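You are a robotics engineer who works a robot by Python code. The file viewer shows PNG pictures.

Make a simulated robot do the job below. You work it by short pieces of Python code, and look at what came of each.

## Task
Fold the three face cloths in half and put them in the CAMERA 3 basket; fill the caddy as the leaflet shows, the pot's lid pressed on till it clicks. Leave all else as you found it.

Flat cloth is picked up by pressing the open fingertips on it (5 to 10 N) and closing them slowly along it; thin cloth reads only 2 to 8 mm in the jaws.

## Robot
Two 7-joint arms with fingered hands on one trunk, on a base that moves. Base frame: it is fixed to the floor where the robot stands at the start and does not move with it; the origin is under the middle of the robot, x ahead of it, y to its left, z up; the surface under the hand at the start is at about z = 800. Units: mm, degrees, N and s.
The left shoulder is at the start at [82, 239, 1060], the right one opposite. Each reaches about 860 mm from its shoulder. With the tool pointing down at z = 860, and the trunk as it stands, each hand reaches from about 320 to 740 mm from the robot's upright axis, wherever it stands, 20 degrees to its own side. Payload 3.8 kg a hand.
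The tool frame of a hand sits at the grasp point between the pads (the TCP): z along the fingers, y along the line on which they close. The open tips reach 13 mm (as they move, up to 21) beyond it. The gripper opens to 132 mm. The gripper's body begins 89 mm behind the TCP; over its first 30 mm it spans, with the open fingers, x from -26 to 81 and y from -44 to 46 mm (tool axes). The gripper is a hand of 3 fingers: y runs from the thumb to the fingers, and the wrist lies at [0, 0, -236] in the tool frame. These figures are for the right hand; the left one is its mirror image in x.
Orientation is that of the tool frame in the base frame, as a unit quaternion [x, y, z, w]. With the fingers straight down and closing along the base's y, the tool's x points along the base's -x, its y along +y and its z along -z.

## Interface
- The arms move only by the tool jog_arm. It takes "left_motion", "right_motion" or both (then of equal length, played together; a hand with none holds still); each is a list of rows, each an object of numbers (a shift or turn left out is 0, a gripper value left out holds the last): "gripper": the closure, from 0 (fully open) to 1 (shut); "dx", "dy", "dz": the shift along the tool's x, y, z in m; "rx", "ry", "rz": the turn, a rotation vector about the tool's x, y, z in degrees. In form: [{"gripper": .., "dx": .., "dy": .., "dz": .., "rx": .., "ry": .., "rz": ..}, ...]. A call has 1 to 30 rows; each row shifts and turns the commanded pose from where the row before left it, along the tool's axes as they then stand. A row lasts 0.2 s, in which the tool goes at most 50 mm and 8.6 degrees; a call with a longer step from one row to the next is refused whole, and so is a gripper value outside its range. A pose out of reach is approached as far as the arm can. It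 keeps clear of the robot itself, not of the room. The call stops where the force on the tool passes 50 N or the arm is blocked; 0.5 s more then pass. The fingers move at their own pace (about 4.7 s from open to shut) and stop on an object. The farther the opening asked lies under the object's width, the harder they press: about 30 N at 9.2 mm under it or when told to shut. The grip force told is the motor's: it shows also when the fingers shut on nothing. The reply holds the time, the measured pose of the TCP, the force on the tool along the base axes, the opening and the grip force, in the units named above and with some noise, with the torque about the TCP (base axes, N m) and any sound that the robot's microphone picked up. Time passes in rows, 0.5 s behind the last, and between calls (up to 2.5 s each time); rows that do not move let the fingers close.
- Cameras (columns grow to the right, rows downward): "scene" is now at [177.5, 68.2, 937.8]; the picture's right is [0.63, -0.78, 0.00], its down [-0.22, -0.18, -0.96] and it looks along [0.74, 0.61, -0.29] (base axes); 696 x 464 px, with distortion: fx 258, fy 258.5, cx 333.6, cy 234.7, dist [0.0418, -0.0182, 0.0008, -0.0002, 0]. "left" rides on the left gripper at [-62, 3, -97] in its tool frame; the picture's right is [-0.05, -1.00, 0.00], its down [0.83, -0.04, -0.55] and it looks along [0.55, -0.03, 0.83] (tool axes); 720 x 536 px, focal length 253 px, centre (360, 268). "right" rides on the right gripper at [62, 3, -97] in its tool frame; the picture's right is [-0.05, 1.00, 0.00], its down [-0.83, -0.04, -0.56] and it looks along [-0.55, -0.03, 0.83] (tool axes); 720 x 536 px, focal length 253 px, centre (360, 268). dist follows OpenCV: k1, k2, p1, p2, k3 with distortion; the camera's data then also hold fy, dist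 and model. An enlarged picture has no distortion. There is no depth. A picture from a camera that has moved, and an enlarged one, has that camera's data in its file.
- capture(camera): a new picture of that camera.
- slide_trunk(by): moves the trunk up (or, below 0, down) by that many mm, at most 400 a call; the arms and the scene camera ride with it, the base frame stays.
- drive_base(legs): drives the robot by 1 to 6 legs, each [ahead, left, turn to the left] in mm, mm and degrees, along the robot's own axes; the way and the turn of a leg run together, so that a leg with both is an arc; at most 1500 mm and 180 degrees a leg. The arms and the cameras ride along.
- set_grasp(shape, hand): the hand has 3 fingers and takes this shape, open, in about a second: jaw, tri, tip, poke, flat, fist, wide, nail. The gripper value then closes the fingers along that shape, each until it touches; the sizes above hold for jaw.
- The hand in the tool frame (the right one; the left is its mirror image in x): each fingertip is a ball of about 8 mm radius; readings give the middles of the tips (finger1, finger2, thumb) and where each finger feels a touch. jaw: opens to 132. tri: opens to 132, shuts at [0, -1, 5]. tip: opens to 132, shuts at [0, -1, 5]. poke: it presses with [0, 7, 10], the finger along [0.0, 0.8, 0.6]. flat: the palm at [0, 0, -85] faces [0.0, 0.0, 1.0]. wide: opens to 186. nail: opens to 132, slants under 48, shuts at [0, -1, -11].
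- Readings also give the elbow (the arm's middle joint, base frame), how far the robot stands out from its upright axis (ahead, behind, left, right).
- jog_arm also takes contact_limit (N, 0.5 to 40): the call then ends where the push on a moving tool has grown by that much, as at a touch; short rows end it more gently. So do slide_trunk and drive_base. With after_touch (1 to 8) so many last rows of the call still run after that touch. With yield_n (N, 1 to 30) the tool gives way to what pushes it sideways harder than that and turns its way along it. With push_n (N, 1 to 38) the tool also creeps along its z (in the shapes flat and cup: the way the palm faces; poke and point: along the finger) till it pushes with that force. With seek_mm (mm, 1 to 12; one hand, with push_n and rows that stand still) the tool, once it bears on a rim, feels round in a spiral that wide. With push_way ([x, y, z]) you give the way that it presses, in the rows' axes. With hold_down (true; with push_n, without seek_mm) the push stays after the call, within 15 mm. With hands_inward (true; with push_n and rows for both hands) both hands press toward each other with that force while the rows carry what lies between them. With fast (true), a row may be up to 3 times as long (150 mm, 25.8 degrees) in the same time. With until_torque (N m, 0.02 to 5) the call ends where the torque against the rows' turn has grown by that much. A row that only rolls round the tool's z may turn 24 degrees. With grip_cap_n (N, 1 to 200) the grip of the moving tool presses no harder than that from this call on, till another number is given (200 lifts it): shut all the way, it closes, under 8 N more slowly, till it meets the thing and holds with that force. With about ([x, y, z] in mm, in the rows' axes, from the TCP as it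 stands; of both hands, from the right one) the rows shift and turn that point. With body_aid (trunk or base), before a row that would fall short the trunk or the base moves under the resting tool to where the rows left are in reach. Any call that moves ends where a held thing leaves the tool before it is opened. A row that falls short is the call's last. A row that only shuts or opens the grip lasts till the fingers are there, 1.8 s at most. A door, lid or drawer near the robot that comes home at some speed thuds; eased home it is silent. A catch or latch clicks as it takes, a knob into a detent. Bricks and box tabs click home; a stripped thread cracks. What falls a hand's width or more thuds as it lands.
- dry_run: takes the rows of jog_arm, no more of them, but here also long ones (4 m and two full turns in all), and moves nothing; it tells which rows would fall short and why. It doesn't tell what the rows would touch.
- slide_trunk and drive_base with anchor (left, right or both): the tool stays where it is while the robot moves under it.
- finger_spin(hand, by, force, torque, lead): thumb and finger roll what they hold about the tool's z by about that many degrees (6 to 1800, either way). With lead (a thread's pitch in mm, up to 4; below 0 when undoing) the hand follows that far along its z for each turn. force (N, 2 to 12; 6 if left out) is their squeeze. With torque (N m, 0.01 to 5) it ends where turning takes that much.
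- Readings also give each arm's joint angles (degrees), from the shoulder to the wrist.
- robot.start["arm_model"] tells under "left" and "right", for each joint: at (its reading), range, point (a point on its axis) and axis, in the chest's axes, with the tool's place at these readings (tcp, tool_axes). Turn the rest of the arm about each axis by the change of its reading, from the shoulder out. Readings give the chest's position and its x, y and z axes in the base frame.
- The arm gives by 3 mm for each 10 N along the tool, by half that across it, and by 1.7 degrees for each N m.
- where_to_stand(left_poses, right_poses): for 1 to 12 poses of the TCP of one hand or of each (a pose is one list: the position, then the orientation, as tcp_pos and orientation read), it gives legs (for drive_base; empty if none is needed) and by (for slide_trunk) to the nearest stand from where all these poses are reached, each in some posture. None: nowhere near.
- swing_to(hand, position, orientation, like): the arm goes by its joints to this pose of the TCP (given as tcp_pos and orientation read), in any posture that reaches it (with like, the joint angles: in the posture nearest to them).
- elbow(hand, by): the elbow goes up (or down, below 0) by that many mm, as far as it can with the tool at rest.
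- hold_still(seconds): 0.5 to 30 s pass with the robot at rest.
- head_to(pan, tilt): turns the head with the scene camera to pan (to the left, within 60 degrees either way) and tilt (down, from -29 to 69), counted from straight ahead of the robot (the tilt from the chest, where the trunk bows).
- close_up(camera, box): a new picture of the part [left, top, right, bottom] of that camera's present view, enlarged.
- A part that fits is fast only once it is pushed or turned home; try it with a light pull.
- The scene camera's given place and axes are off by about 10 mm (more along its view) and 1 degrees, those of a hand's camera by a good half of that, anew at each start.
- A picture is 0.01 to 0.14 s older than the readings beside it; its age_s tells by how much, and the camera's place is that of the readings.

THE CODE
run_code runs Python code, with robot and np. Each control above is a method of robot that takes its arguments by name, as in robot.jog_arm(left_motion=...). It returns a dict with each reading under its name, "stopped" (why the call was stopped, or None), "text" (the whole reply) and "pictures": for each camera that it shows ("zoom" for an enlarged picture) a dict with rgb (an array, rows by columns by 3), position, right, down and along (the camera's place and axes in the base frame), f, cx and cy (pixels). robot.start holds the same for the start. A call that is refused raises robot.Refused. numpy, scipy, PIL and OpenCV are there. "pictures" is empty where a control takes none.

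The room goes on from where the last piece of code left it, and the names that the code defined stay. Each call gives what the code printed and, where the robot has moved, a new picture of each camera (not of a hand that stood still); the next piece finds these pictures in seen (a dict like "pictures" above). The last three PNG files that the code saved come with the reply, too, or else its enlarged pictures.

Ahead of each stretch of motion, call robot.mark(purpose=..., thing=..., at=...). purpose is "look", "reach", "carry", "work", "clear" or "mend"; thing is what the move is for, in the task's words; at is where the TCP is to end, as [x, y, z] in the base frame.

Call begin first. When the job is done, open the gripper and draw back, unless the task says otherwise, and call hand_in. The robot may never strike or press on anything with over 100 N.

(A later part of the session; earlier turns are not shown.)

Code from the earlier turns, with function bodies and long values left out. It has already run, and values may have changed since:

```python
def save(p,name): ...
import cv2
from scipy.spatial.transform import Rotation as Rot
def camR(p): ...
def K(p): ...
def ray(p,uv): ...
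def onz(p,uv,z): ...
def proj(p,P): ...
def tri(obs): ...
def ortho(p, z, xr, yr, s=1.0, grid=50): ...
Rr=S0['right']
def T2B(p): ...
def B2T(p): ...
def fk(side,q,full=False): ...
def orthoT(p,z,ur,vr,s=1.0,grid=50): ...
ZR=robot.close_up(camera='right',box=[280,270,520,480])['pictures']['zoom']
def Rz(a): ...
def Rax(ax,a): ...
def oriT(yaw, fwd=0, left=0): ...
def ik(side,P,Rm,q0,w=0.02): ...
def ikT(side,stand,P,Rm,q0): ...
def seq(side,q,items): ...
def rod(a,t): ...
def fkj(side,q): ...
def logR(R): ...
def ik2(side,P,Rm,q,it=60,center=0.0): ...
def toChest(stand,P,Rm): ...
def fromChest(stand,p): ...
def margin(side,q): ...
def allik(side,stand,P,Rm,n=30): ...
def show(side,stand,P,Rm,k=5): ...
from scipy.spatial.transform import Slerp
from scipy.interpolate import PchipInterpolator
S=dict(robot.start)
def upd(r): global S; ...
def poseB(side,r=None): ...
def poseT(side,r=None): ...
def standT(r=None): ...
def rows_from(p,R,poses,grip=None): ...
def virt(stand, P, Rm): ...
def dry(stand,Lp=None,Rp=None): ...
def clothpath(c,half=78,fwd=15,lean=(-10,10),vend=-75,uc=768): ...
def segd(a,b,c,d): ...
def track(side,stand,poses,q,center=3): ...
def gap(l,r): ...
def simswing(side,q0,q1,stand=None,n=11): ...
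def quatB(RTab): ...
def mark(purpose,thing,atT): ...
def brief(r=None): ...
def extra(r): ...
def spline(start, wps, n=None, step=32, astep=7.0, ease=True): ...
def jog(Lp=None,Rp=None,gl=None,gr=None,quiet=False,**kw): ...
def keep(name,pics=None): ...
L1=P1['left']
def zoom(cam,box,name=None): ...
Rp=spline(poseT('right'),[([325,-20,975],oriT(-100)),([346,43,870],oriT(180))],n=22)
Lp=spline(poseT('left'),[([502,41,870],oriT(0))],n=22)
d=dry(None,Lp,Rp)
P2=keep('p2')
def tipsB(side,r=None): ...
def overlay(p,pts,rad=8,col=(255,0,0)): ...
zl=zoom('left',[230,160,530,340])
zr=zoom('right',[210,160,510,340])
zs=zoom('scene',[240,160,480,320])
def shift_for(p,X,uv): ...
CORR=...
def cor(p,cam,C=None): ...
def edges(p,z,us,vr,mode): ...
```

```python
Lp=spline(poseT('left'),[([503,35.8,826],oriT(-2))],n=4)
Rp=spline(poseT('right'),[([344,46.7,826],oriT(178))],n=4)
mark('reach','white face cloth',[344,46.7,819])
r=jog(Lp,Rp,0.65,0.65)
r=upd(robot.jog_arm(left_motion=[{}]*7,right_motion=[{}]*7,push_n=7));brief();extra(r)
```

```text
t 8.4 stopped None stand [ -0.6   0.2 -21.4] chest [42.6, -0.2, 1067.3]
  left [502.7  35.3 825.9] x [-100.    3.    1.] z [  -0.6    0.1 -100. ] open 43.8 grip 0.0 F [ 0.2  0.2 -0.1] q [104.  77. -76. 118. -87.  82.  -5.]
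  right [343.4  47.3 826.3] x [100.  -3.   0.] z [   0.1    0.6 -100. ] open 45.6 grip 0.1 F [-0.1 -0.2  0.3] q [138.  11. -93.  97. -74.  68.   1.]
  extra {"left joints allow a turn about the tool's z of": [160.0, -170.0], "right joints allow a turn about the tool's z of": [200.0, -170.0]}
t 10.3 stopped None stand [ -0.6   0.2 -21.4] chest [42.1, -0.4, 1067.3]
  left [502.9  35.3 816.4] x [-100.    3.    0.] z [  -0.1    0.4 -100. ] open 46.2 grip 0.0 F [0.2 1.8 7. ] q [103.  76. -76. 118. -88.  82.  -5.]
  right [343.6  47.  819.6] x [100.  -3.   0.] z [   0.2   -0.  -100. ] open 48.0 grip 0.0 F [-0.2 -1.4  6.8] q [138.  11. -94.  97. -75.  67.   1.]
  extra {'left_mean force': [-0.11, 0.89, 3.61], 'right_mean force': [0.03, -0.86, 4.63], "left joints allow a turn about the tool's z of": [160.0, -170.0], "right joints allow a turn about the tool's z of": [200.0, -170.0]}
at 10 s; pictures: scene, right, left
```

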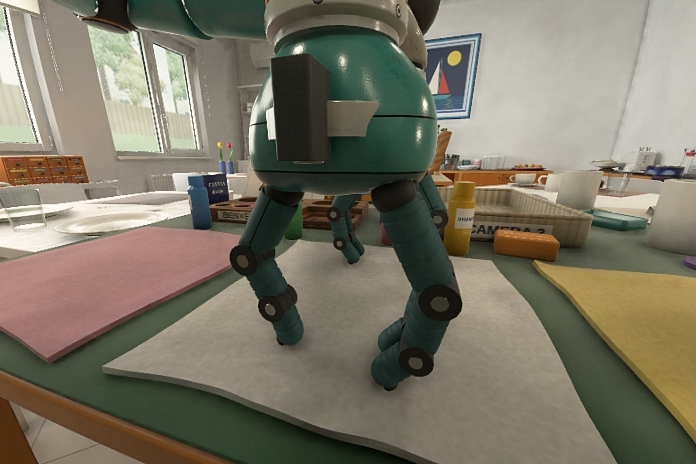

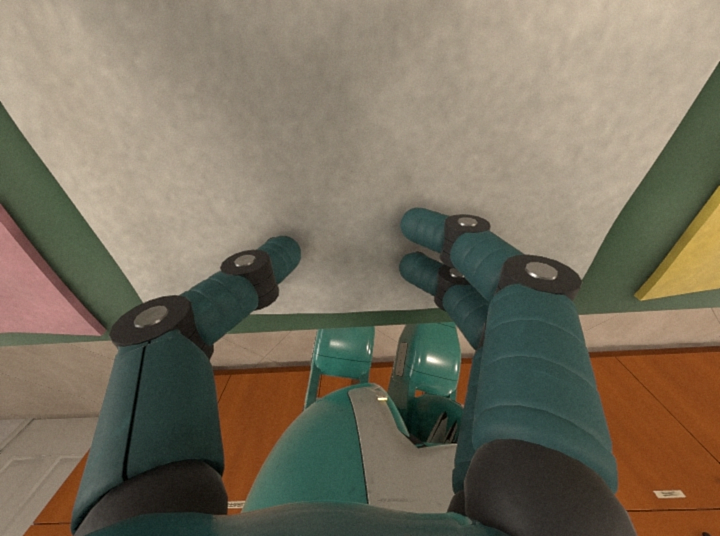

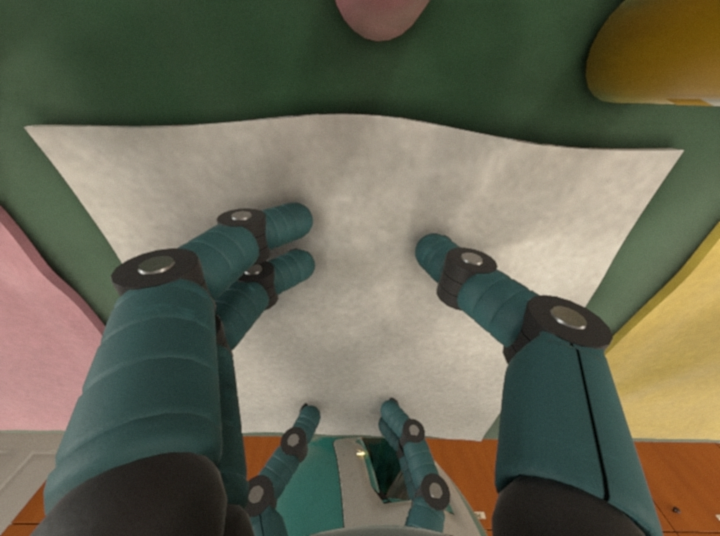

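```python
P3=keep('p3')
mark('work','white face cloth',[344,46.7,819])
rows=[{'gripper':float(g)} for g in np.linspace(0.65,1,10)[1:]]+[{'gripper':1.0}]*2
r=upd(robot.jog_arm(left_motion=rows,right_motion=rows,push_n=7));brief();extra(r);print(r['left_fingertips'],r['right_fingertips'])
```

```text
t 14.9 stopped None stand [ -0.6   0.2 -21.4] chest [42.2, -0.5, 1067.3]
  left [502.5  35.3 814.1] x [-100.    3.    0.] z [   0.    0. -100.] open 11.1 grip 30.2 F [-1.7  2.2  7.8] q [103.  76. -76. 119. -89.  81.  -5.]
  right [344.3  46.6 817.8] x [100.  -3.   0.] z [   0.3    0.4 -100. ] open 9.6 grip 30.0 F [ 1.3 -3.   6.6] q [137.  11. -94.  97. -75.  67.   1.]
  extra {'left_mean force': [-0.64, 1.31, 6.56], 'right_mean force': [0.96, -1.11, 6.6], "left joints allow a turn about the tool's z of": [160.0, -170.0], "right joints allow a turn about the tool's z of": [200.0, -170.0]}
[[-12.5, 10.5, 3.8], [11.9, 9.7, 3.6], [-0.6, -8.4, 0.2]] [[12.2, 9.7, 4.1], [-12.8, 8.7, 3.8], [-0.3, -8.0, 1.5]]
at 15 s; pictures: scene, right, left
```

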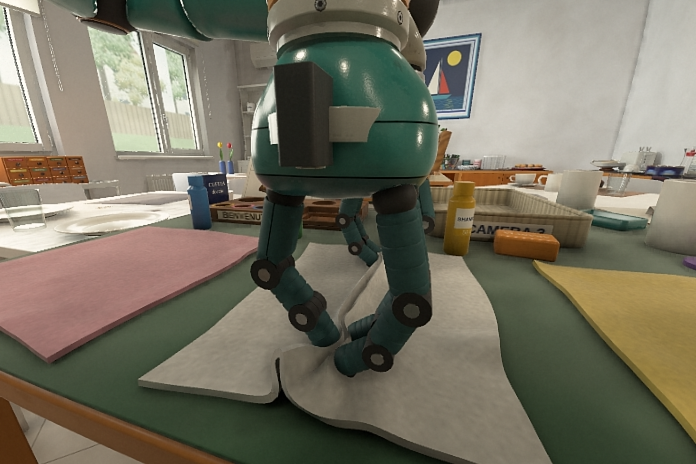

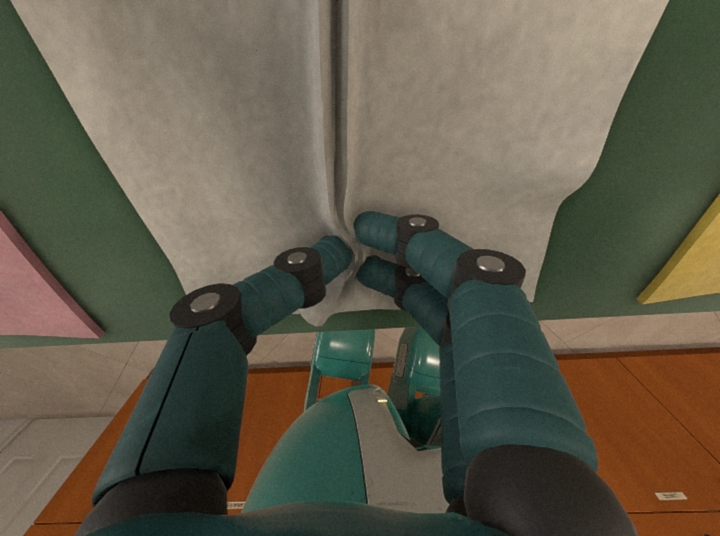

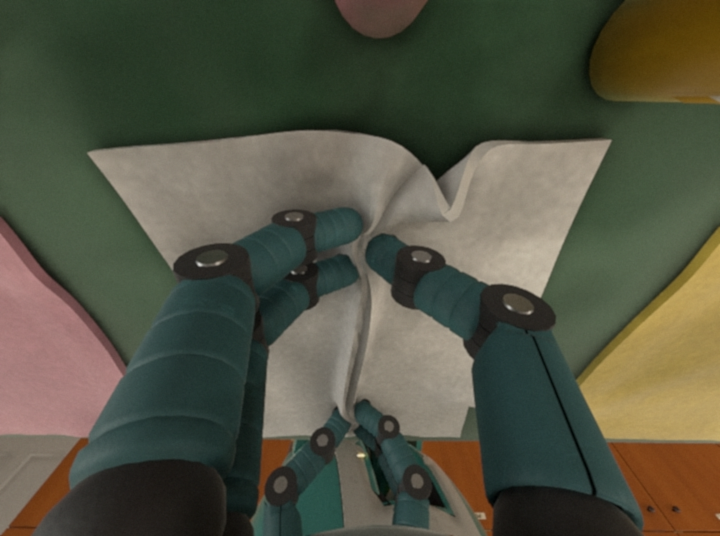

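```python
def up(side,dz,du=0,dv=0,R=None):
    p,Rm=poseT(side);return (p+np.array([du,dv,dz]),Rm if R is None else R)
Lp=spline(poseT('left'),[([503,36,840],oriT(-2)),([503,36,1000],oriT(-2))],n=12)
Rp=spline(poseT('right'),[([344,46,843],oriT(178)),([344,44,1003],oriT(178))],n=12)
print(dry(None,Lp,Rp)['text'][:200])
mark('work','white face cloth',[344,44,1003])
r=jog(Lp,Rp)
```

```text
every row is in reach
left fingertips at the last pose, as now bent (base frame): [[464.0, 231.0, 994.0], [441.0, 223.0, 994.0], [459.0, 210.0, 996.0]]
right fingertips at the last pose, as now bent (
t 17.8 stopped None stand [ -0.6   0.2 -21.4] chest [42.8, -0.2, 1066.8]
  left [502.9  36.5 997.8] x [-100.    3.    0.] z [  -0.3   -0.4 -100. ] open 10.5 grip 30.5 F [-1.9  0.3 -0.1] q [121.  79. -66. 111. -69. 101.  -8.]
  right [ 344.    44.3 1000.3] x [100.  -4.  -0.] z [  -0.4    0.3 -100. ] open 9.0 grip 30.0 F [ 1.8 -0.4 -0.1] q [150.  19. -79.  90. -59.  85.  -6.]
  extra {"left joints allow a turn about the tool's z of": [160.0, -180.0], "right joints allow a turn about the tool's z of": [190.0, -170.0]}
at 18 s; pictures: scene, right, left
```

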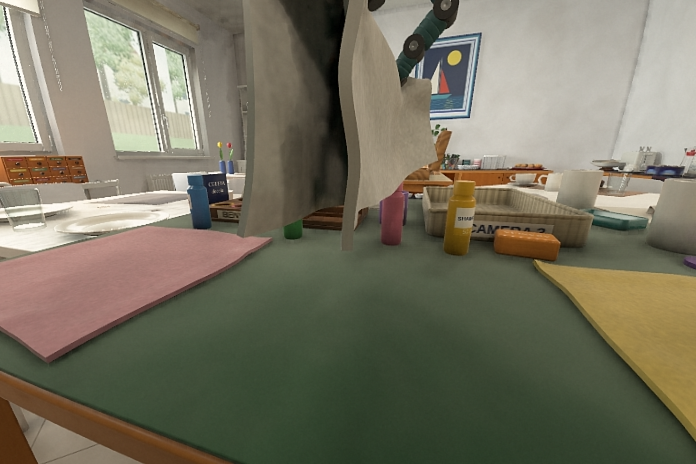

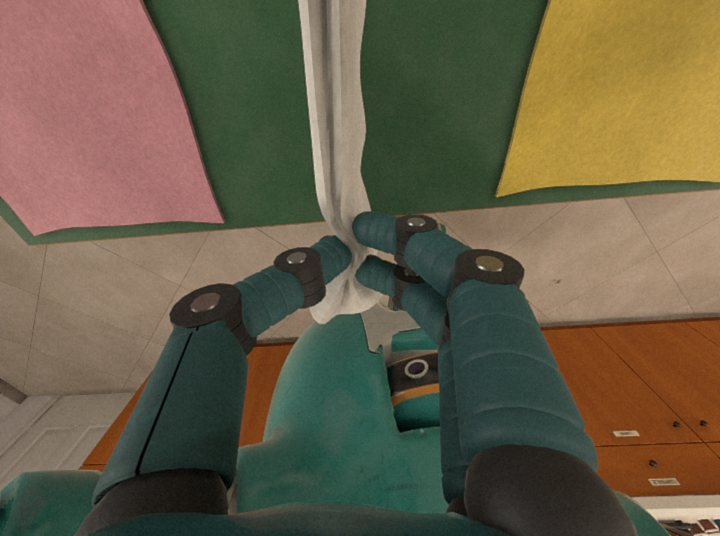

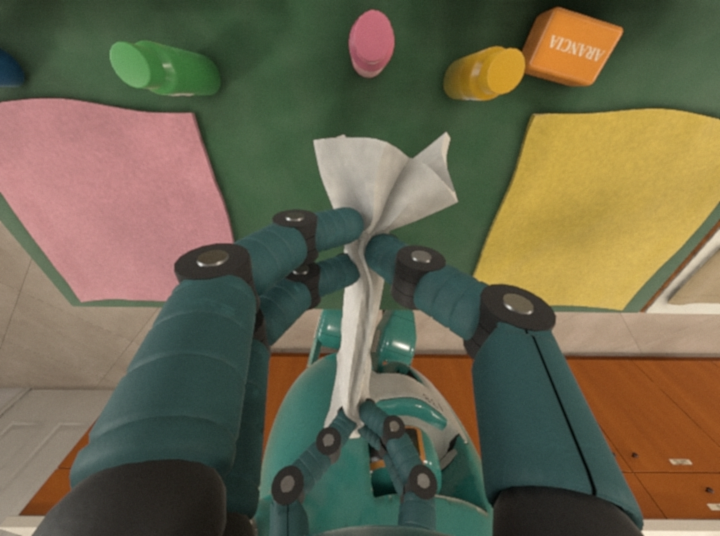

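```python
P4=keep('p4')
def onplaneT(p,uv,axis,val):
    v=B2T(ray(p,uv));o=B2T(p['position']);t=(val-o[axis])/v[:,axis];return o+v*t[:,None]
print(onplaneT(P4['scene'],[(238,236),(347,250)],0,298))
zoom('scene',[200,0,500,270],'a.png');zoom('left',[260,100,500,280],'b.png')
def laypath(v0=-188,v1=-78,zf=806,L=112,uc=775,half=79,fwd=12,lean=8):
    wps=[]
    for a in (0,22,42,60,75,88):
        a=np.radians(a);wps.append((v0+(v1-v0)*np.sin(a),zf+16+(L-12)*np.cos(a)))
    return wps
sl=(100,-115,-21.4)
def pair(uc,v,z,fwd,lean,half=79,roll=0):
    return (np.array([uc+half,v,z]),oriT(0,fwd,roll-lean)),(np.array([uc-half,v,z]),oriT(180,fwd,roll+lean))
for fwd,lean,roll in ((8,5,0),(12,8,0),(12,5,-15),(12,0,0)):
    W=[pair(560,-100,1010,0,0),pair(775,-185,975,fwd,lean)]+[pair(775,v,z,fwd,lean,roll=roll*i/5) for i,(v,z) in enumerate(laypath())]
    print(fwd,lean,roll,dry(sl,[w[0] for w in W],[w[1] for w in W])['text'].split('left fingertips')[0])
```

```text
[[298.   86.4 897.5]
 [298.   27.5 896.2]]
8 5 0 every row is in reach

12 8 0 every row is in reach

12 5 -15 right hand would fall short: row 7, 8 (row 7: the arm is stretched; short by 13.0 mm and 2.0 degrees; no clear posture reaches the last pose from here; it does with the base 100.0 mm ahead and 0.0 to the left and the trunk moved by -150.0; with body_aid the robot looks for a place from which the rows are in reach)

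12 0 0 every row is in reach
at 20 s; pictures: scene, a.png, b.png
```

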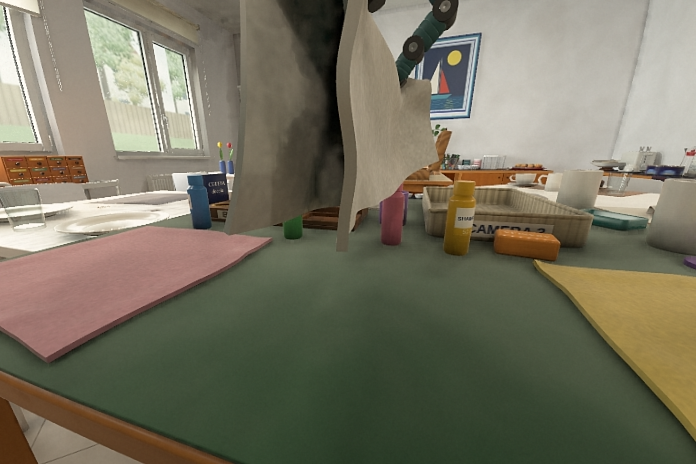

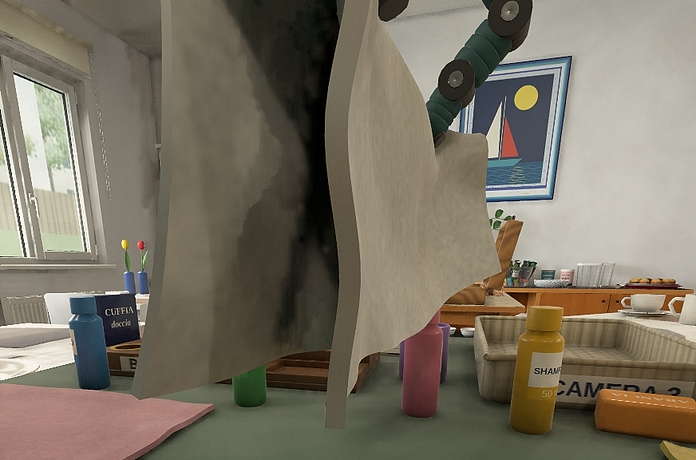

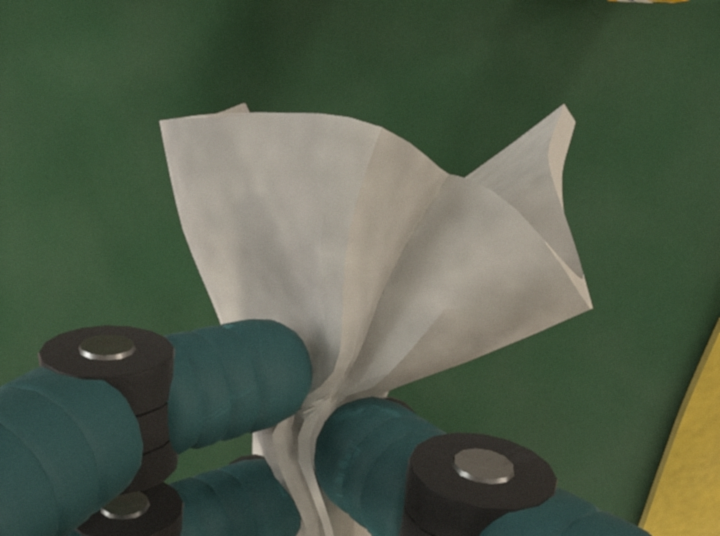

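```python
Lp=spline(poseT('left'),[([503,-68,1025],oriT(-1))],n=6)
Rp=spline(poseT('right'),[([344,-62,1027],oriT(179))],n=6)
d=dry(None,Lp,Rp)['text'];print(d[:200])
def legs_to(tgt):
    c=standT();d=Rz(-c[2])@np.array([tgt[0]-c[0],tgt[1]-c[1],0]);return [[round(float(d[0]),1),round(float(d[1]),1),round(float(tgt[2]-c[2]),1)]]
if 'every row' in d:
    mark('carry','white face cloth',[449,-187,1027])
    r=jog(Lp,Rp)
    lg=legs_to((105,-125,-21.4));print(lg)
    r=upd(robot.drive_base(legs=lg));brief();extra(r)
```

```text
every row is in reach
left fingertips at the last pose, as now bent (base frame): [[502.0, 133.0, 1021.0], [480.0, 124.0, 1021.0], [497.0, 112.0, 1023.0]]
right fingertips at the last pose, as now ben
t 21.4 stopped None stand [ -0.6   0.2 -21.4] chest [42.8, -0.3, 1067.0]
  left [ 502.6  -68.7 1024.8] x [-100.    2.   -0.] z [   0.1    0.6 -100. ] open 10.5 grip 29.9 F [-2.5  0.3 -0.4] q [128.  60. -69.  96. -71. 104.  -1.]
  right [ 343.9  -62.4 1027.4] x [100.  -2.   0.] z [   0.4   -0.3 -100. ] open 9.0 grip 29.9 F [ 2.4 -0.3 -0.1] q [147.  37. -77. 103. -58.  89. -12.]
  extra {"left joints allow a turn about the tool's z of": [170.0, -180.0], "right joints allow a turn about the tool's z of": [200.0, -170.0]}
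[[144.0, -78.1, 0.0]]
t 23.3 stopped None stand [ 105.8 -122.4  -21.4] chest [186.1, -74.9, 1066.8]
  left [ 609.3 -190.6 1024.4] x [-100.    2.   -0.] z [   0.1    0.4 -100. ] open 10.5 grip 30.2 F [-2.3  0.1 -0.2] q [128.  60. -69.  96. -71. 104.  -1.]
  right [ 450.4 -184.8 1026.6] x [100.  -2.   0.] z [   0.3   -0.5 -100. ] open 8.7 grip 29.8 F [ 2.4 -0.4 -0.3] q [147.  37. -77. 103. -58.  89. -12.]
at 23 s; pictures: scene, right, left
```

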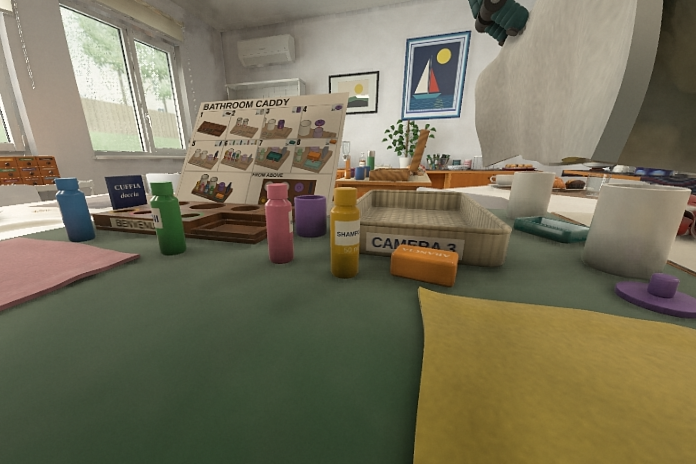

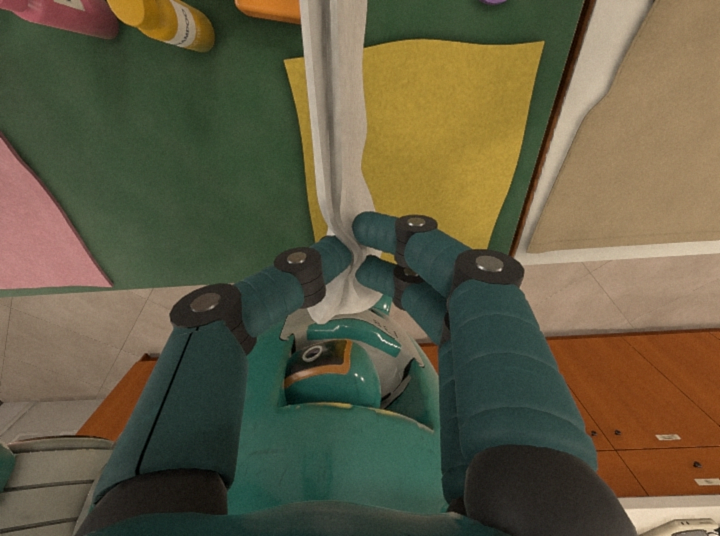

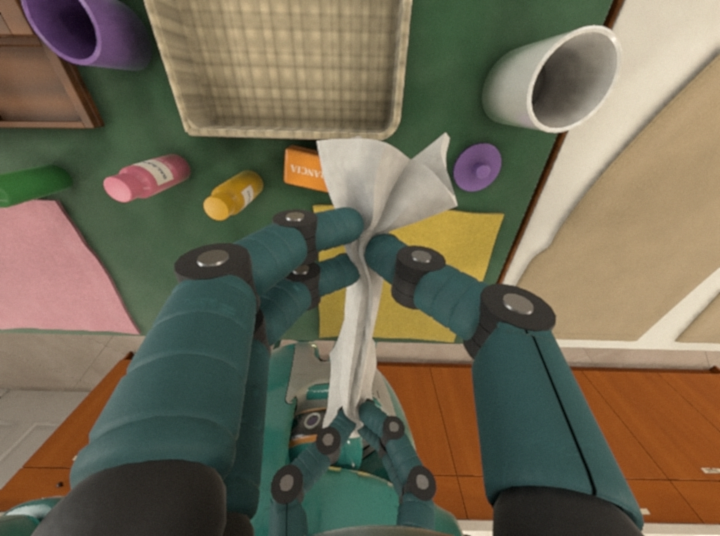

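```python
P5=keep('p5')
l5=cor(P5['left'],'left');r0=cor(Rr,'right');zr0=cor(ZR,'right')
orthoT(l5,845,(540,800),(-420,120),1.8).save('a.png')
orthoT(zr0,845,(540,1000),(-420,120),1.8).save('b.png')
orthoT(l5,801,(540,800),(-420,120),1.8).save('c.png')
X,e=tri([(l5,(393,130)),(zr0,(286,247))]);print(B2T(X),e)
X,e=tri([(l5,(187,129)),(zr0,(552,168))]);print(B2T(X),e)
X,e=tri([(l5,(577,80)),(zr0,(160,365))]);print('cup top',B2T(X),e)
X,e=tri([(l5,(216,208)),(zr0,(506,184)),(cor(P4['left'],'left'),(506,70))]);print('yellow cap',B2T(X),e)
X,e=tri([(l5,(483,172)),(zr0,(137,228))]);print('lid knob',B2T(X),e)
```

```text
[ 643.2 -216.5  837.1] [2.6, 2.6]
[637.  -12.4 837.2] [0.6, 0.6]
cup top [ 685.4 -345.8  881.6] [5.1, 5.1]
yellow cap [576.  -50.  889.9] [0.6, 4.5, 4.8]
lid knob [ 601.7 -328.   815. ] [3.1, 3.1]
at 23 s; pictures: a.png, b.png, c.png
```

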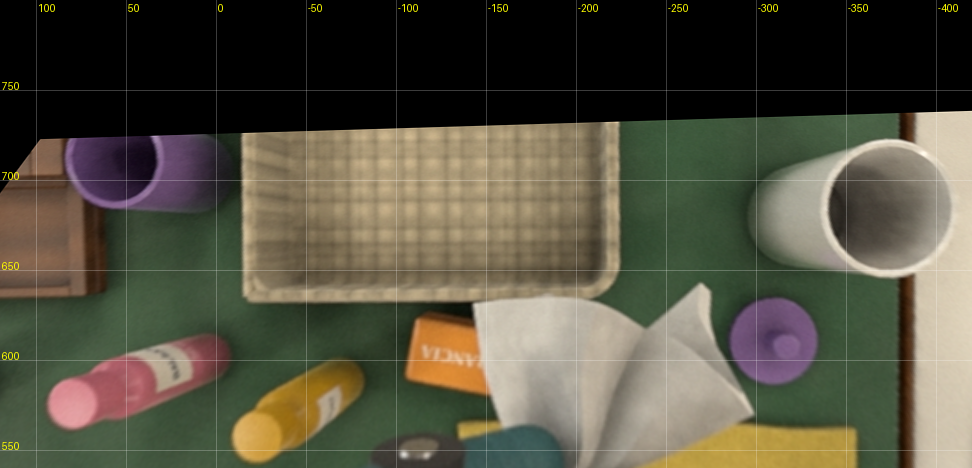

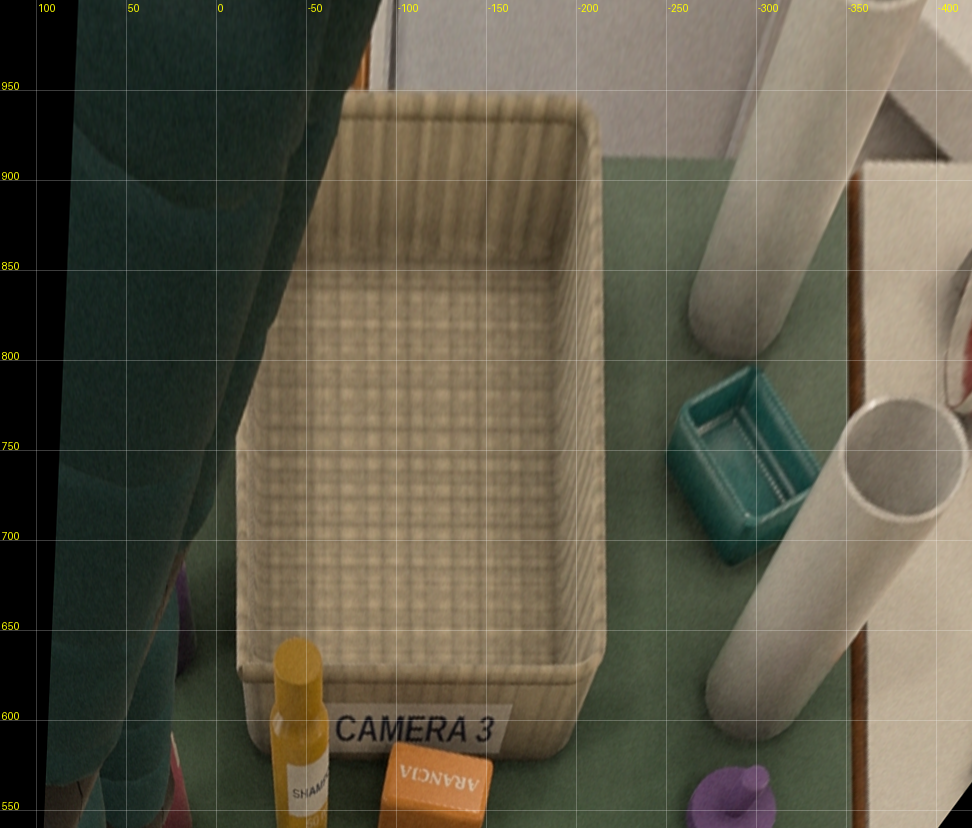

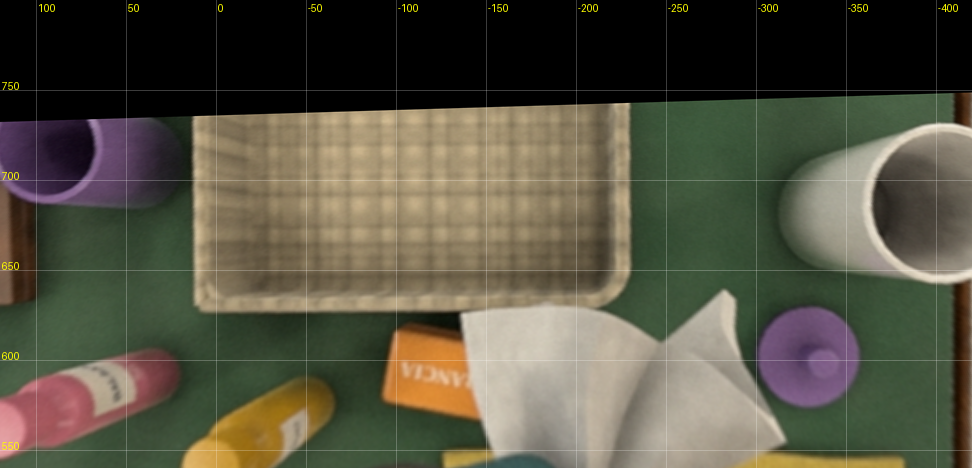

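```python
OFF=np.array([0,5,2.5])   # right arm's readings against the left's
def pair2(uc,vn,vf,z,fwd=9,leanL=8,leanR=0,roll=0,half=79.3):
    yaw=np.degrees(np.arcsin((vf-vn)/(2*half)));h=half*np.cos(np.radians(yaw))
    return (np.array([uc+h,vf,z]),oriT(yaw,fwd,roll-leanL)),(np.array([uc-h,vn,z])+OFF,oriT(180+yaw,fwd,roll+leanR))
def both(W,n=None,step=28):
    n=n or max(len(spline(poseT('left'),[w[0] for w in W],step=step)),len(spline(poseT('right'),[w[1] for w in W],step=step)))
    # common timing for both hands
    st=[poseT('left'),poseT('right')];out=[]
    mid=np.array([(st[0][0]+st[1][0])/2]+[(w[0][0]+w[1][0])/2 for w in W])
    seg=np.linalg.norm(np.diff(mid,axis=0),axis=1)+1;T=np.r_[0,np.cumsum(seg)]
    s=np.arange(1,n+1)/n;s=s-0.25*np.sin(2*np.pi*s)/(2*np.pi);t=np.clip(s*T[-1],0,T[-1])
    for k in (0,1):
        P=np.array([st[k][0]]+[w[k][0] for w in W]);Rs=Rot.from_matrix([st[k][1]]+[w[k][1] for w in W])
        out.append(list(zip(PchipInterpolator(T,P)(t),Slerp(T,Rs)(t).as_matrix())))
    return out
W1=[pair2(660,-225,-215,1003,5,4),pair2(770,-268,-250,965,11,10),pair2(776,-270,-250,926,11,10)]
W2=[pair2(779,-228,-220,908,11,9),pair2(781,-187,-186,884,10,8),pair2(782,-150,-150,862,10,8),pair2(782,-120,-120,845,9,8),pair2(782,-98,-98,831,9,8),pair2(782,-86,-86,826,9,8)]
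d=dry(None,[w[0] for w in W1+W2],[w[1] for w in W1+W2])['text'];print(d[:400])
if 'every row' in d:
    Lp,Rp=both(W1);mark('carry','white face cloth',W1[-1][1][0]);r=jog(Lp,Rp,contact_limit=None) if False else jog(Lp,Rp)
```

```text
right hand would fall short: row 8, 9 (row 8: the arm is stretched; short by 8.0 mm and 0.0 degrees; no clear posture reaches the last pose from here; it does with the base 100.0 mm ahead and 0.0 to the left; it does with the tool turned by [11.0, -28.0, 0.0] degrees about the base axes; with body_aid the robot looks for a place from which the rows are in reach)
left fingertips at the last pose, a
at 26 s; pictures: scene
```

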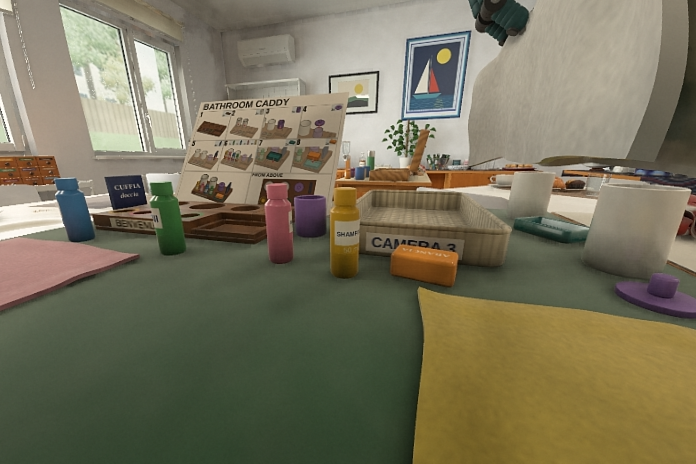

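```python
W1=[pair2(660,-225,-215,1003,6,4),pair2(770,-268,-250,965,13,9),pair2(776,-270,-250,926,13,9)]
W2=[pair2(779,-228,-220,908,13,9),pair2(780,-187,-186,884,13,8),pair2(780,-150,-150,862,13,8),pair2(780,-120,-120,845,13,8),pair2(780,-98,-98,832,13,8),pair2(780,-86,-86,827,13,8)]
d=dry(None,[w[0] for w in W1+W2],[w[1] for w in W1+W2])['text'];print(d[:400])
if 'every row' in d:
    Lp,Rp=both(W1);mark('carry','white face cloth',W1[-1][1][0]);r=jog(Lp,Rp)
```

```text
every row is in reach
left fingertips at the last pose, as now bent (base frame): [[839.0, 246.0, 826.0], [818.0, 236.0, 820.0], [834.0, 225.0, 827.0]]
right fingertips at the last pose, as now bent (base frame): [[697.0, 175.0, 829.0], [675.0, 167.0, 824.0], [680.0, 187.0, 828.0]]
t 28.7 stopped None stand [ 106.1 -122.7  -21.4] chest [185.9, -74.7, 1067.2]
  left [ 854.5 -249.6  925.7] x [-97. -15. -20.] z [ 22.  -14.9 -96.4] open 9.3 grip 29.9 F [-4.2  0.2  0.9] q [120.  40. -73.  41. -92.  82. -32.]
  right [ 699.2 -265.1  929.4] x [97. 12. 22.] z [ 22.6  -0.4 -97.4] open 8.4 grip 30.8 F [ 4.2  0.1 -0.3] q [132.  27. -86.  64. -82.  79. -53.]
  extra {"left joints allow a turn about the tool's z of": [140.0, -200.0], "right joints allow a turn about the tool's z of": [230.0, -120.0]}
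at 29 s; pictures: scene, right, left
```

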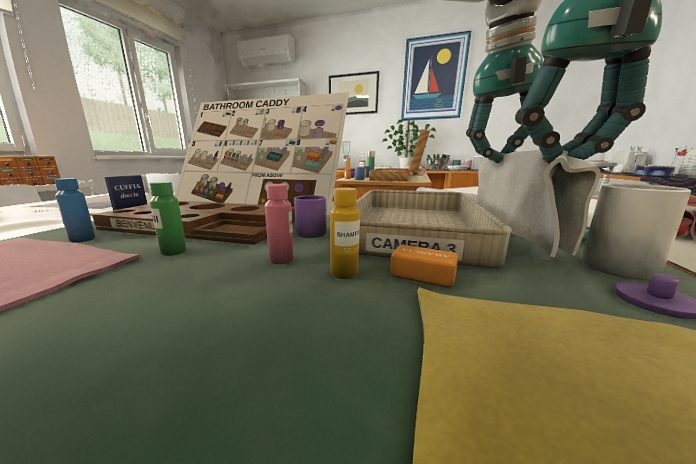

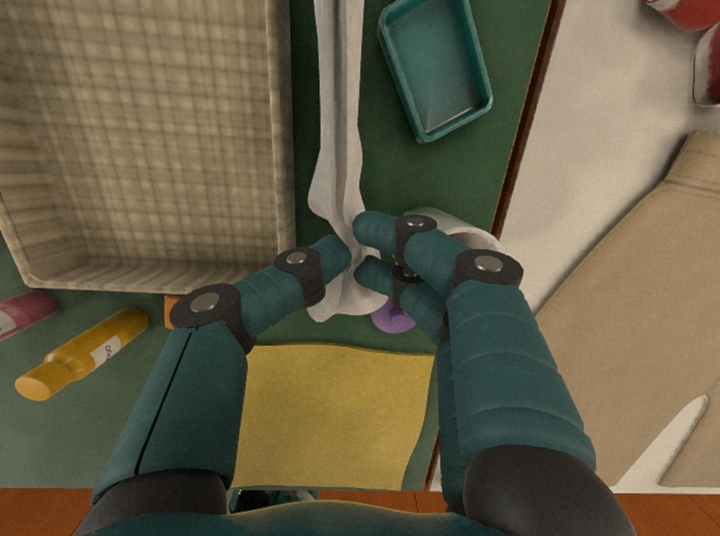

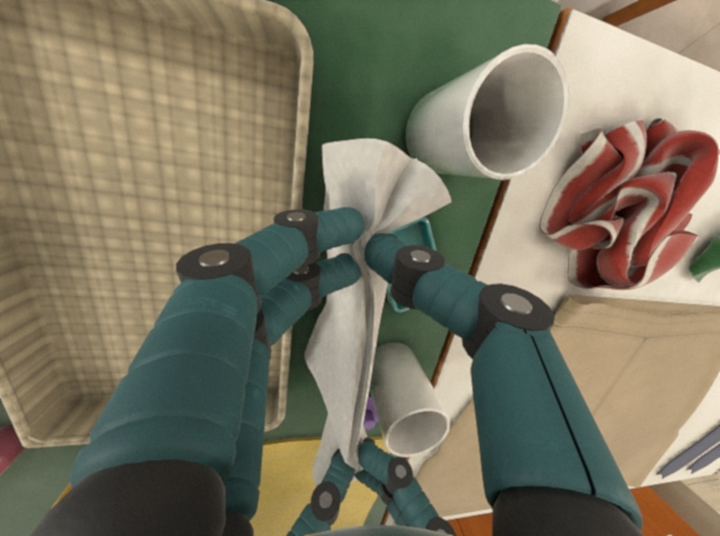

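```python
P6=keep('p6')
h=78.3
W2=[pair2(783,-228,-220,908,14,9,half=h),pair2(786,-187,-186,884,14,8,half=h),pair2(787,-150,-150,862,15,8,half=h),pair2(787,-120,-120,845,15,8,half=h),pair2(787,-98,-98,833,15,8,half=h),pair2(787,-86,-86,828,15,8,half=h)]
Lp,Rp=both(W2,n=15)
d=dry(None,Lp,Rp)['text'];print(d[:400])
if 'every row' in d:
    mark('work','white face cloth',W2[-1][1][0]);r=jog(Lp,Rp)
```

```text
every row is in reach
left fingertips at the last pose, as now bent (base frame): [[845.0, 247.0, 826.0], [824.0, 237.0, 820.0], [840.0, 226.0, 827.0]]
right fingertips at the last pose, as now bent (base frame): [[702.0, 178.0, 830.0], [680.0, 170.0, 825.0], [685.0, 189.0, 829.0]]
t 33.2 stopped None stand [ 106.  -122.7  -21.4] chest [185.6, -75.3, 1067.5]
  left [864.5 -86.5 827.7] x [-97.  -4. -26.] z [ 26.1 -13.5 -95.6] open 9.0 grip 29.8 F [-3.8  0.3  2.4] q [104.  66. -75.  70. -93.  69. -38.]
  right [707.6 -82.2 832. ] x [97.  0. 26.] z [ 25.8  -0.4 -96.6] open 8.4 grip 30.1 F [ 3.7 -1.5  1.7] q [129. -10. -88.  28. -85.  74. -46.]
  extra {"left joints allow a turn about the tool's z of": [130.0, -210.0], "right joints allow a turn about the tool's z of": [210.0, -120.0]}
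at 33 s; pictures: scene, right, left
```

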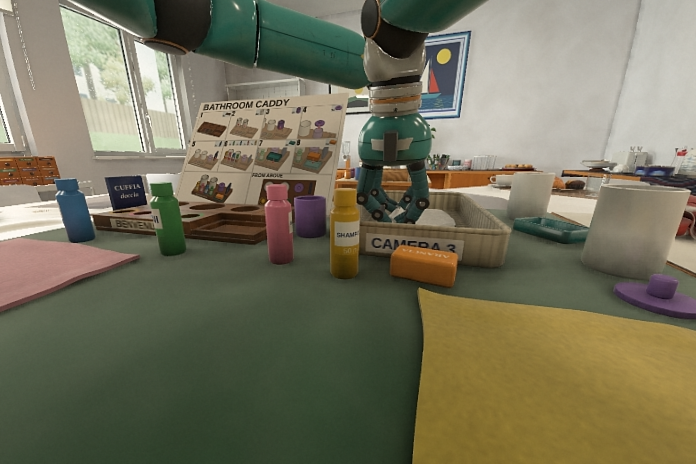

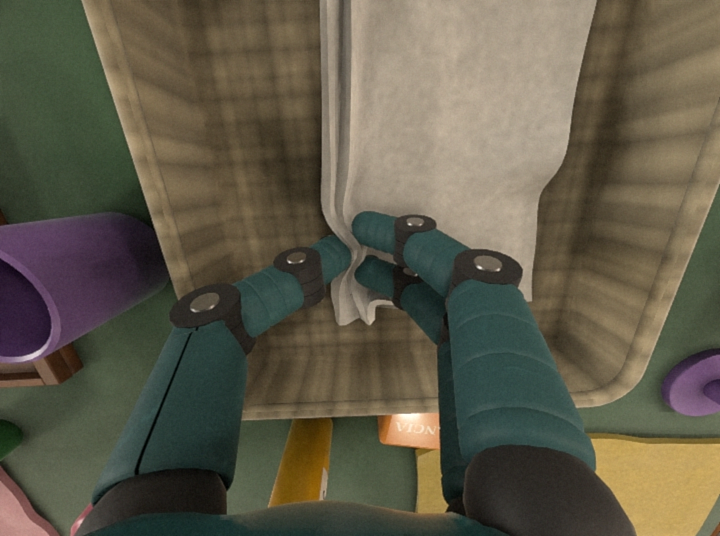

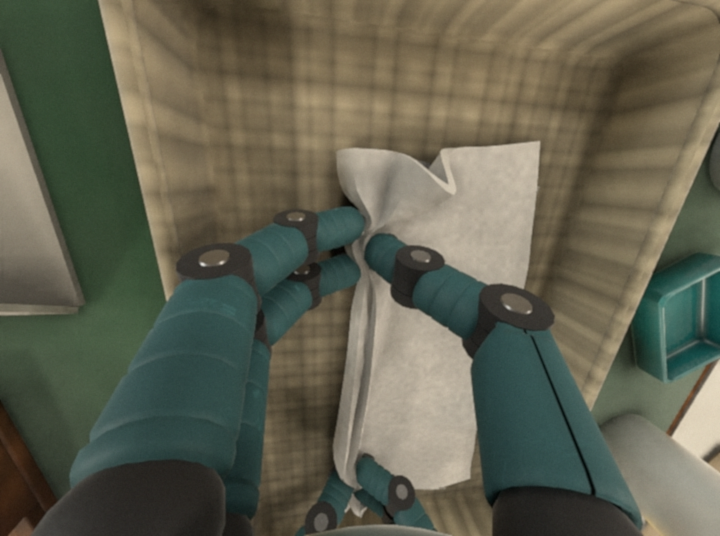

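```python
P7=keep('p7')
Wr=[pair2(787,-85,-85,830,15,8,half=h),pair2(787,-84,-84,831,15,8,half=h),pair2(787,-82,-82,833,15,8,half=h),pair2(787,-79,-79,837,15,8,half=h),pair2(786,-77,-77,845,15,8,half=h),pair2(784,-78,-78,862,15,7,half=h),pair2(780,-84,-84,888,15,6,half=h),pair2(774,-92,-92,912,14,5,half=h),pair2(770,-98,-98,928,14,4,half=h)]
Lp=[w[0] for w in Wr];Rp=[w[1] for w in Wr]
d=dry(None,Lp,Rp)['text'];print(d[:300])
g=[0.76]*5+[0.7,0.65,0.65,0.65]
mark('clear','white face cloth',Wr[-1][1][0]);r=jog(Lp,Rp,g,g)
```

```text
every row is in reach
left fingertips at the last pose, as now bent (base frame): [[834.0, 230.0, 927.0], [812.0, 220.0, 921.0], [829.0, 210.0, 926.0]]
right fingertips at the last pose, as now bent (base frame): [[691.0, 162.0, 928.0], [669.0, 153.0, 923.0], [674.0, 173.0, 927.0]]
t 35.5 stopped None stand [ 106.  -122.6  -21.4] chest [185.8, -74.8, 1067.4]
  left [848.1 -97.  928. ] x [-97.  -2. -24.] z [ 24.5  -7.3 -96.7] open 45.6 grip 0.0 F [0.3 0.5 0.6] q [114.  66. -74.  70. -92.  84. -37.]
  right [690.1 -91.7 928.9] x [97. -0. 25.] z [ 24.6   1.  -96.9] open 45.9 grip 0.0 F [-0.2 -0.2  0.2] q [137.   0. -83.  41. -82.  81. -41.]
  extra {"left joints allow a turn about the tool's z of": [130.0, -210.0], "right joints allow a turn about the tool's z of": [210.0, -130.0]}
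at 36 s; pictures: scene, right, left
```

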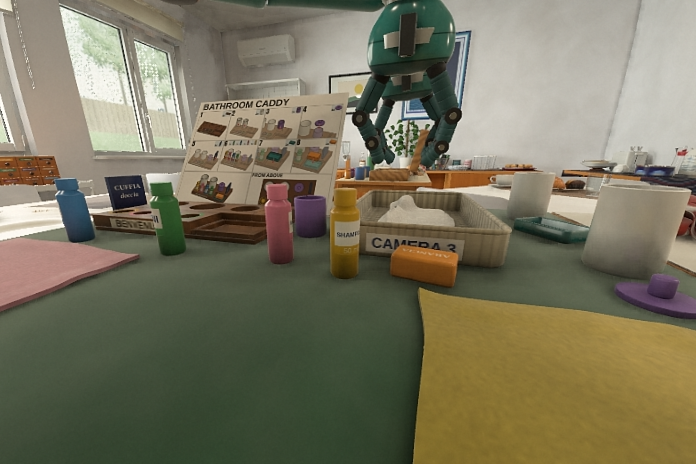

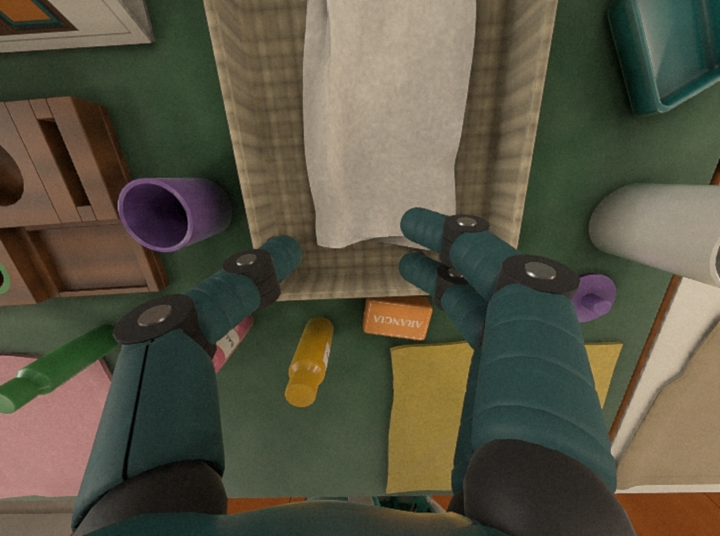

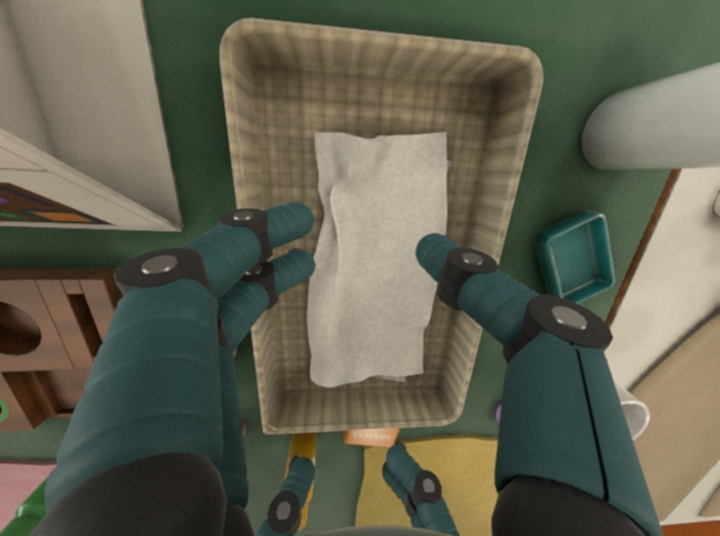

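```python
P8=keep('p8')
z8=zoom('left',[200,110,580,400]);
orthoT(cor(z8,'left'),815,(620,970),(-240,0),2.4).save('a.png')
zoom('scene',[350,170,510,260],'b.png')
zoom('right',[270,120,510,300],'c.png')
```

```text
at 36 s; pictures: a.png, b.png, c.png
```

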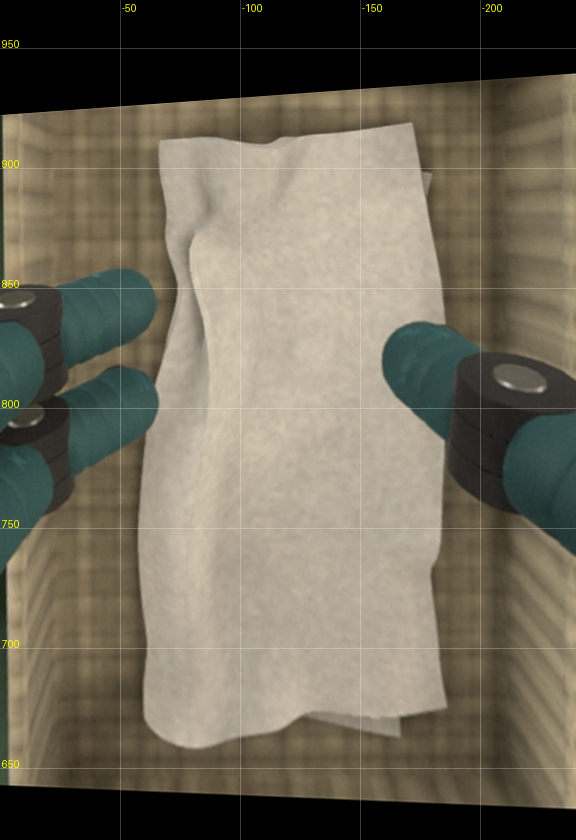

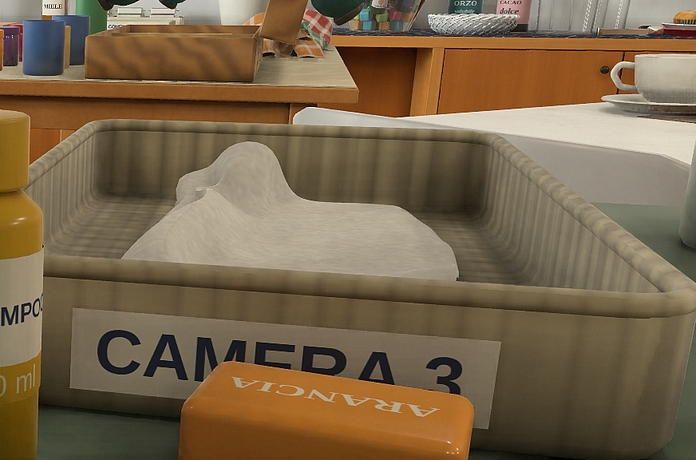

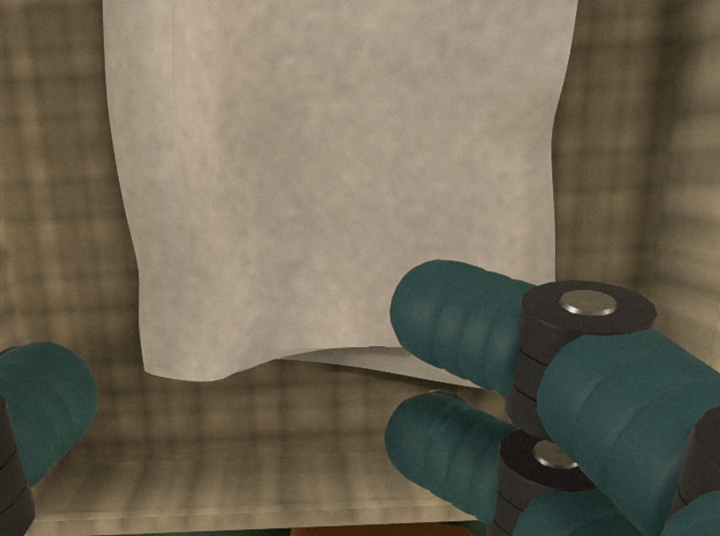

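```python
Lp=spline(poseT('left'),[([853,-91,875],oriT(0,3,0)),([854,-90,838],oriT(0,1,0))],n=6)
d=dry(None,Lp,None)['text'];print(d[:200])
if 'every row' in d:
    mark('work','white face cloth',[854,-90,828]);r=jog(Lp,None,0.82)
    r=upd(robot.jog_arm(left_motion=[{}]*5,push_n=4));brief();extra(r)
```

```text
every row is in reach
left fingertips at the last pose, as now bent (base frame): [[828.0, 260.0, 832.0], [806.0, 251.0, 833.0], [840.0, 197.0, 834.0]]
t 37.2 stopped None stand [ 106.1 -122.7  -21.4] chest [185.8, -75.0, 1067.4]
  left [853.4 -90.3 837.2] x [-100.   -0.   -2.] z [   1.8    0.1 -100. ] open 23.4 grip 0.0 F [0.2 0.2 0.3] q [109.  52. -76.  46. -87.  88. -51.]
  right [690.1 -91.8 928.7] x [97.  0. 25.] z [ 24.6   0.8 -96.9] open 45.9 grip 0.1 F [-0.3 -0.3  0. ] q [137.   0. -83.  41. -82.  81. -41.]
  extra {"left joints allow a turn about the tool's z of": [120.0, -220.0]}
t 38.7 stopped None stand [ 106.  -122.7  -21.4] chest [185.7, -74.9, 1067.4]
  left [853.7 -90.  830.5] x [-100.   -0.   -2.] z [   1.6    0.1 -100. ] open 23.4 grip 0.0 F [0.1 0.3 0.7] q [109.  52. -76.  45. -88.  87. -51.]
  right [690.1 -91.8 928.7] x [97. -0. 25.] z [ 24.6   1.  -96.9] open 45.9 grip 0.1 F [-0.3 -0.1  0.2] q [137.   0. -83.  41. -82.  81. -41.]
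  extra {'left_mean force': [0.1, 0.25, 0.41], 'right_mean force': [-0.18, -0.2, 0.08], "left joints allow a turn about the tool's z of": [120.0, -220.0]}
at 39 s; pictures: scene, left
```

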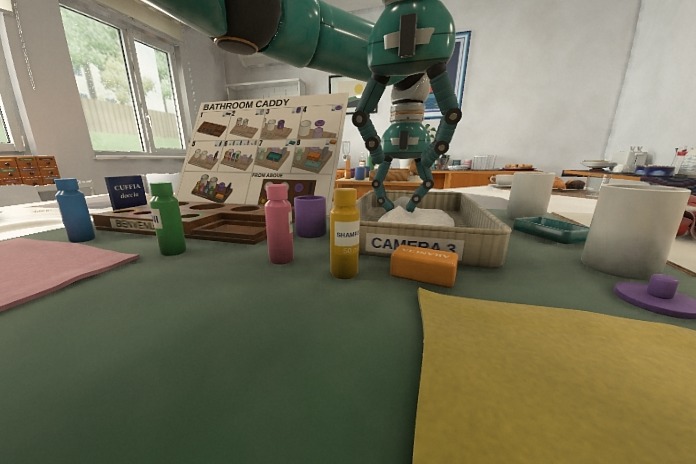

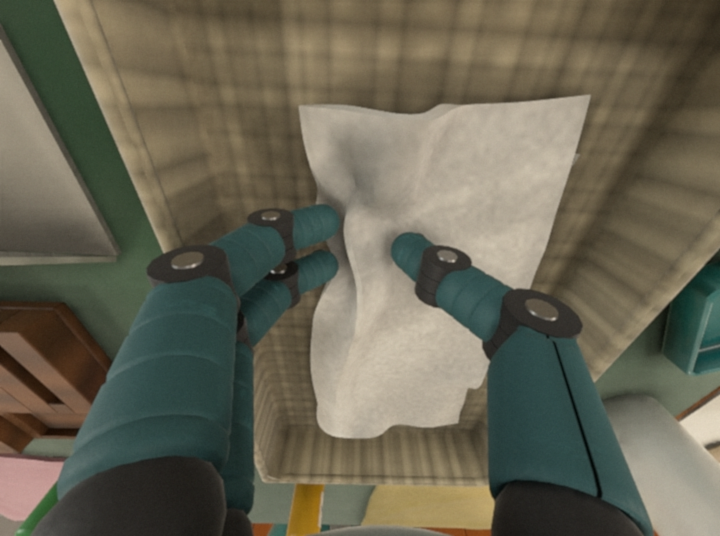

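```python
rows=[{}]*5+[{'gripper':float(g),'dy':-0.0019} for g in np.linspace(0.82,0.63,6)[1:]]
r=upd(robot.jog_arm(left_motion=rows,push_n=4));brief();extra(r)
save(r['pictures']['left'],'a.png')
Lp=spline(poseT('left'),[([853,-99,860],oriT(0,2,0)),([835,-100,930],oriT(0,10,-3))],n=5)
mark('clear','white face cloth',[835,-100,930]);r=jog(Lp,None,0.65)
```

```text
t 41.2 stopped None stand [ 106.  -122.7  -21.4] chest [185.6, -74.9, 1067.4]
  left [854.2 -99.4 824.5] x [-100.   -0.   -2.] z [   1.8    0.1 -100. ] open 52.2 grip 8.0 F [0.2 1.2 1. ] q [109.  50. -76.  44. -88.  87. -51.]
  right [690.  -91.8 928.8] x [97.  0. 25.] z [ 24.8   0.8 -96.9] open 45.9 grip 0.1 F [-0.2  0.1  0. ] q [137.   0. -83.  41. -82.  81. -41.]
  extra {"left joints allow a turn about the tool's z of": [120.0, -220.0]}
Traceback (most recent call last):
  File "code31", line 4, in <module>
    save(r['pictures']['left'],'a.png')
         ~~~~~~~~~~~~~^^^^^^^^
KeyError: 'left'
at 41 s; pictures: scene, left
```

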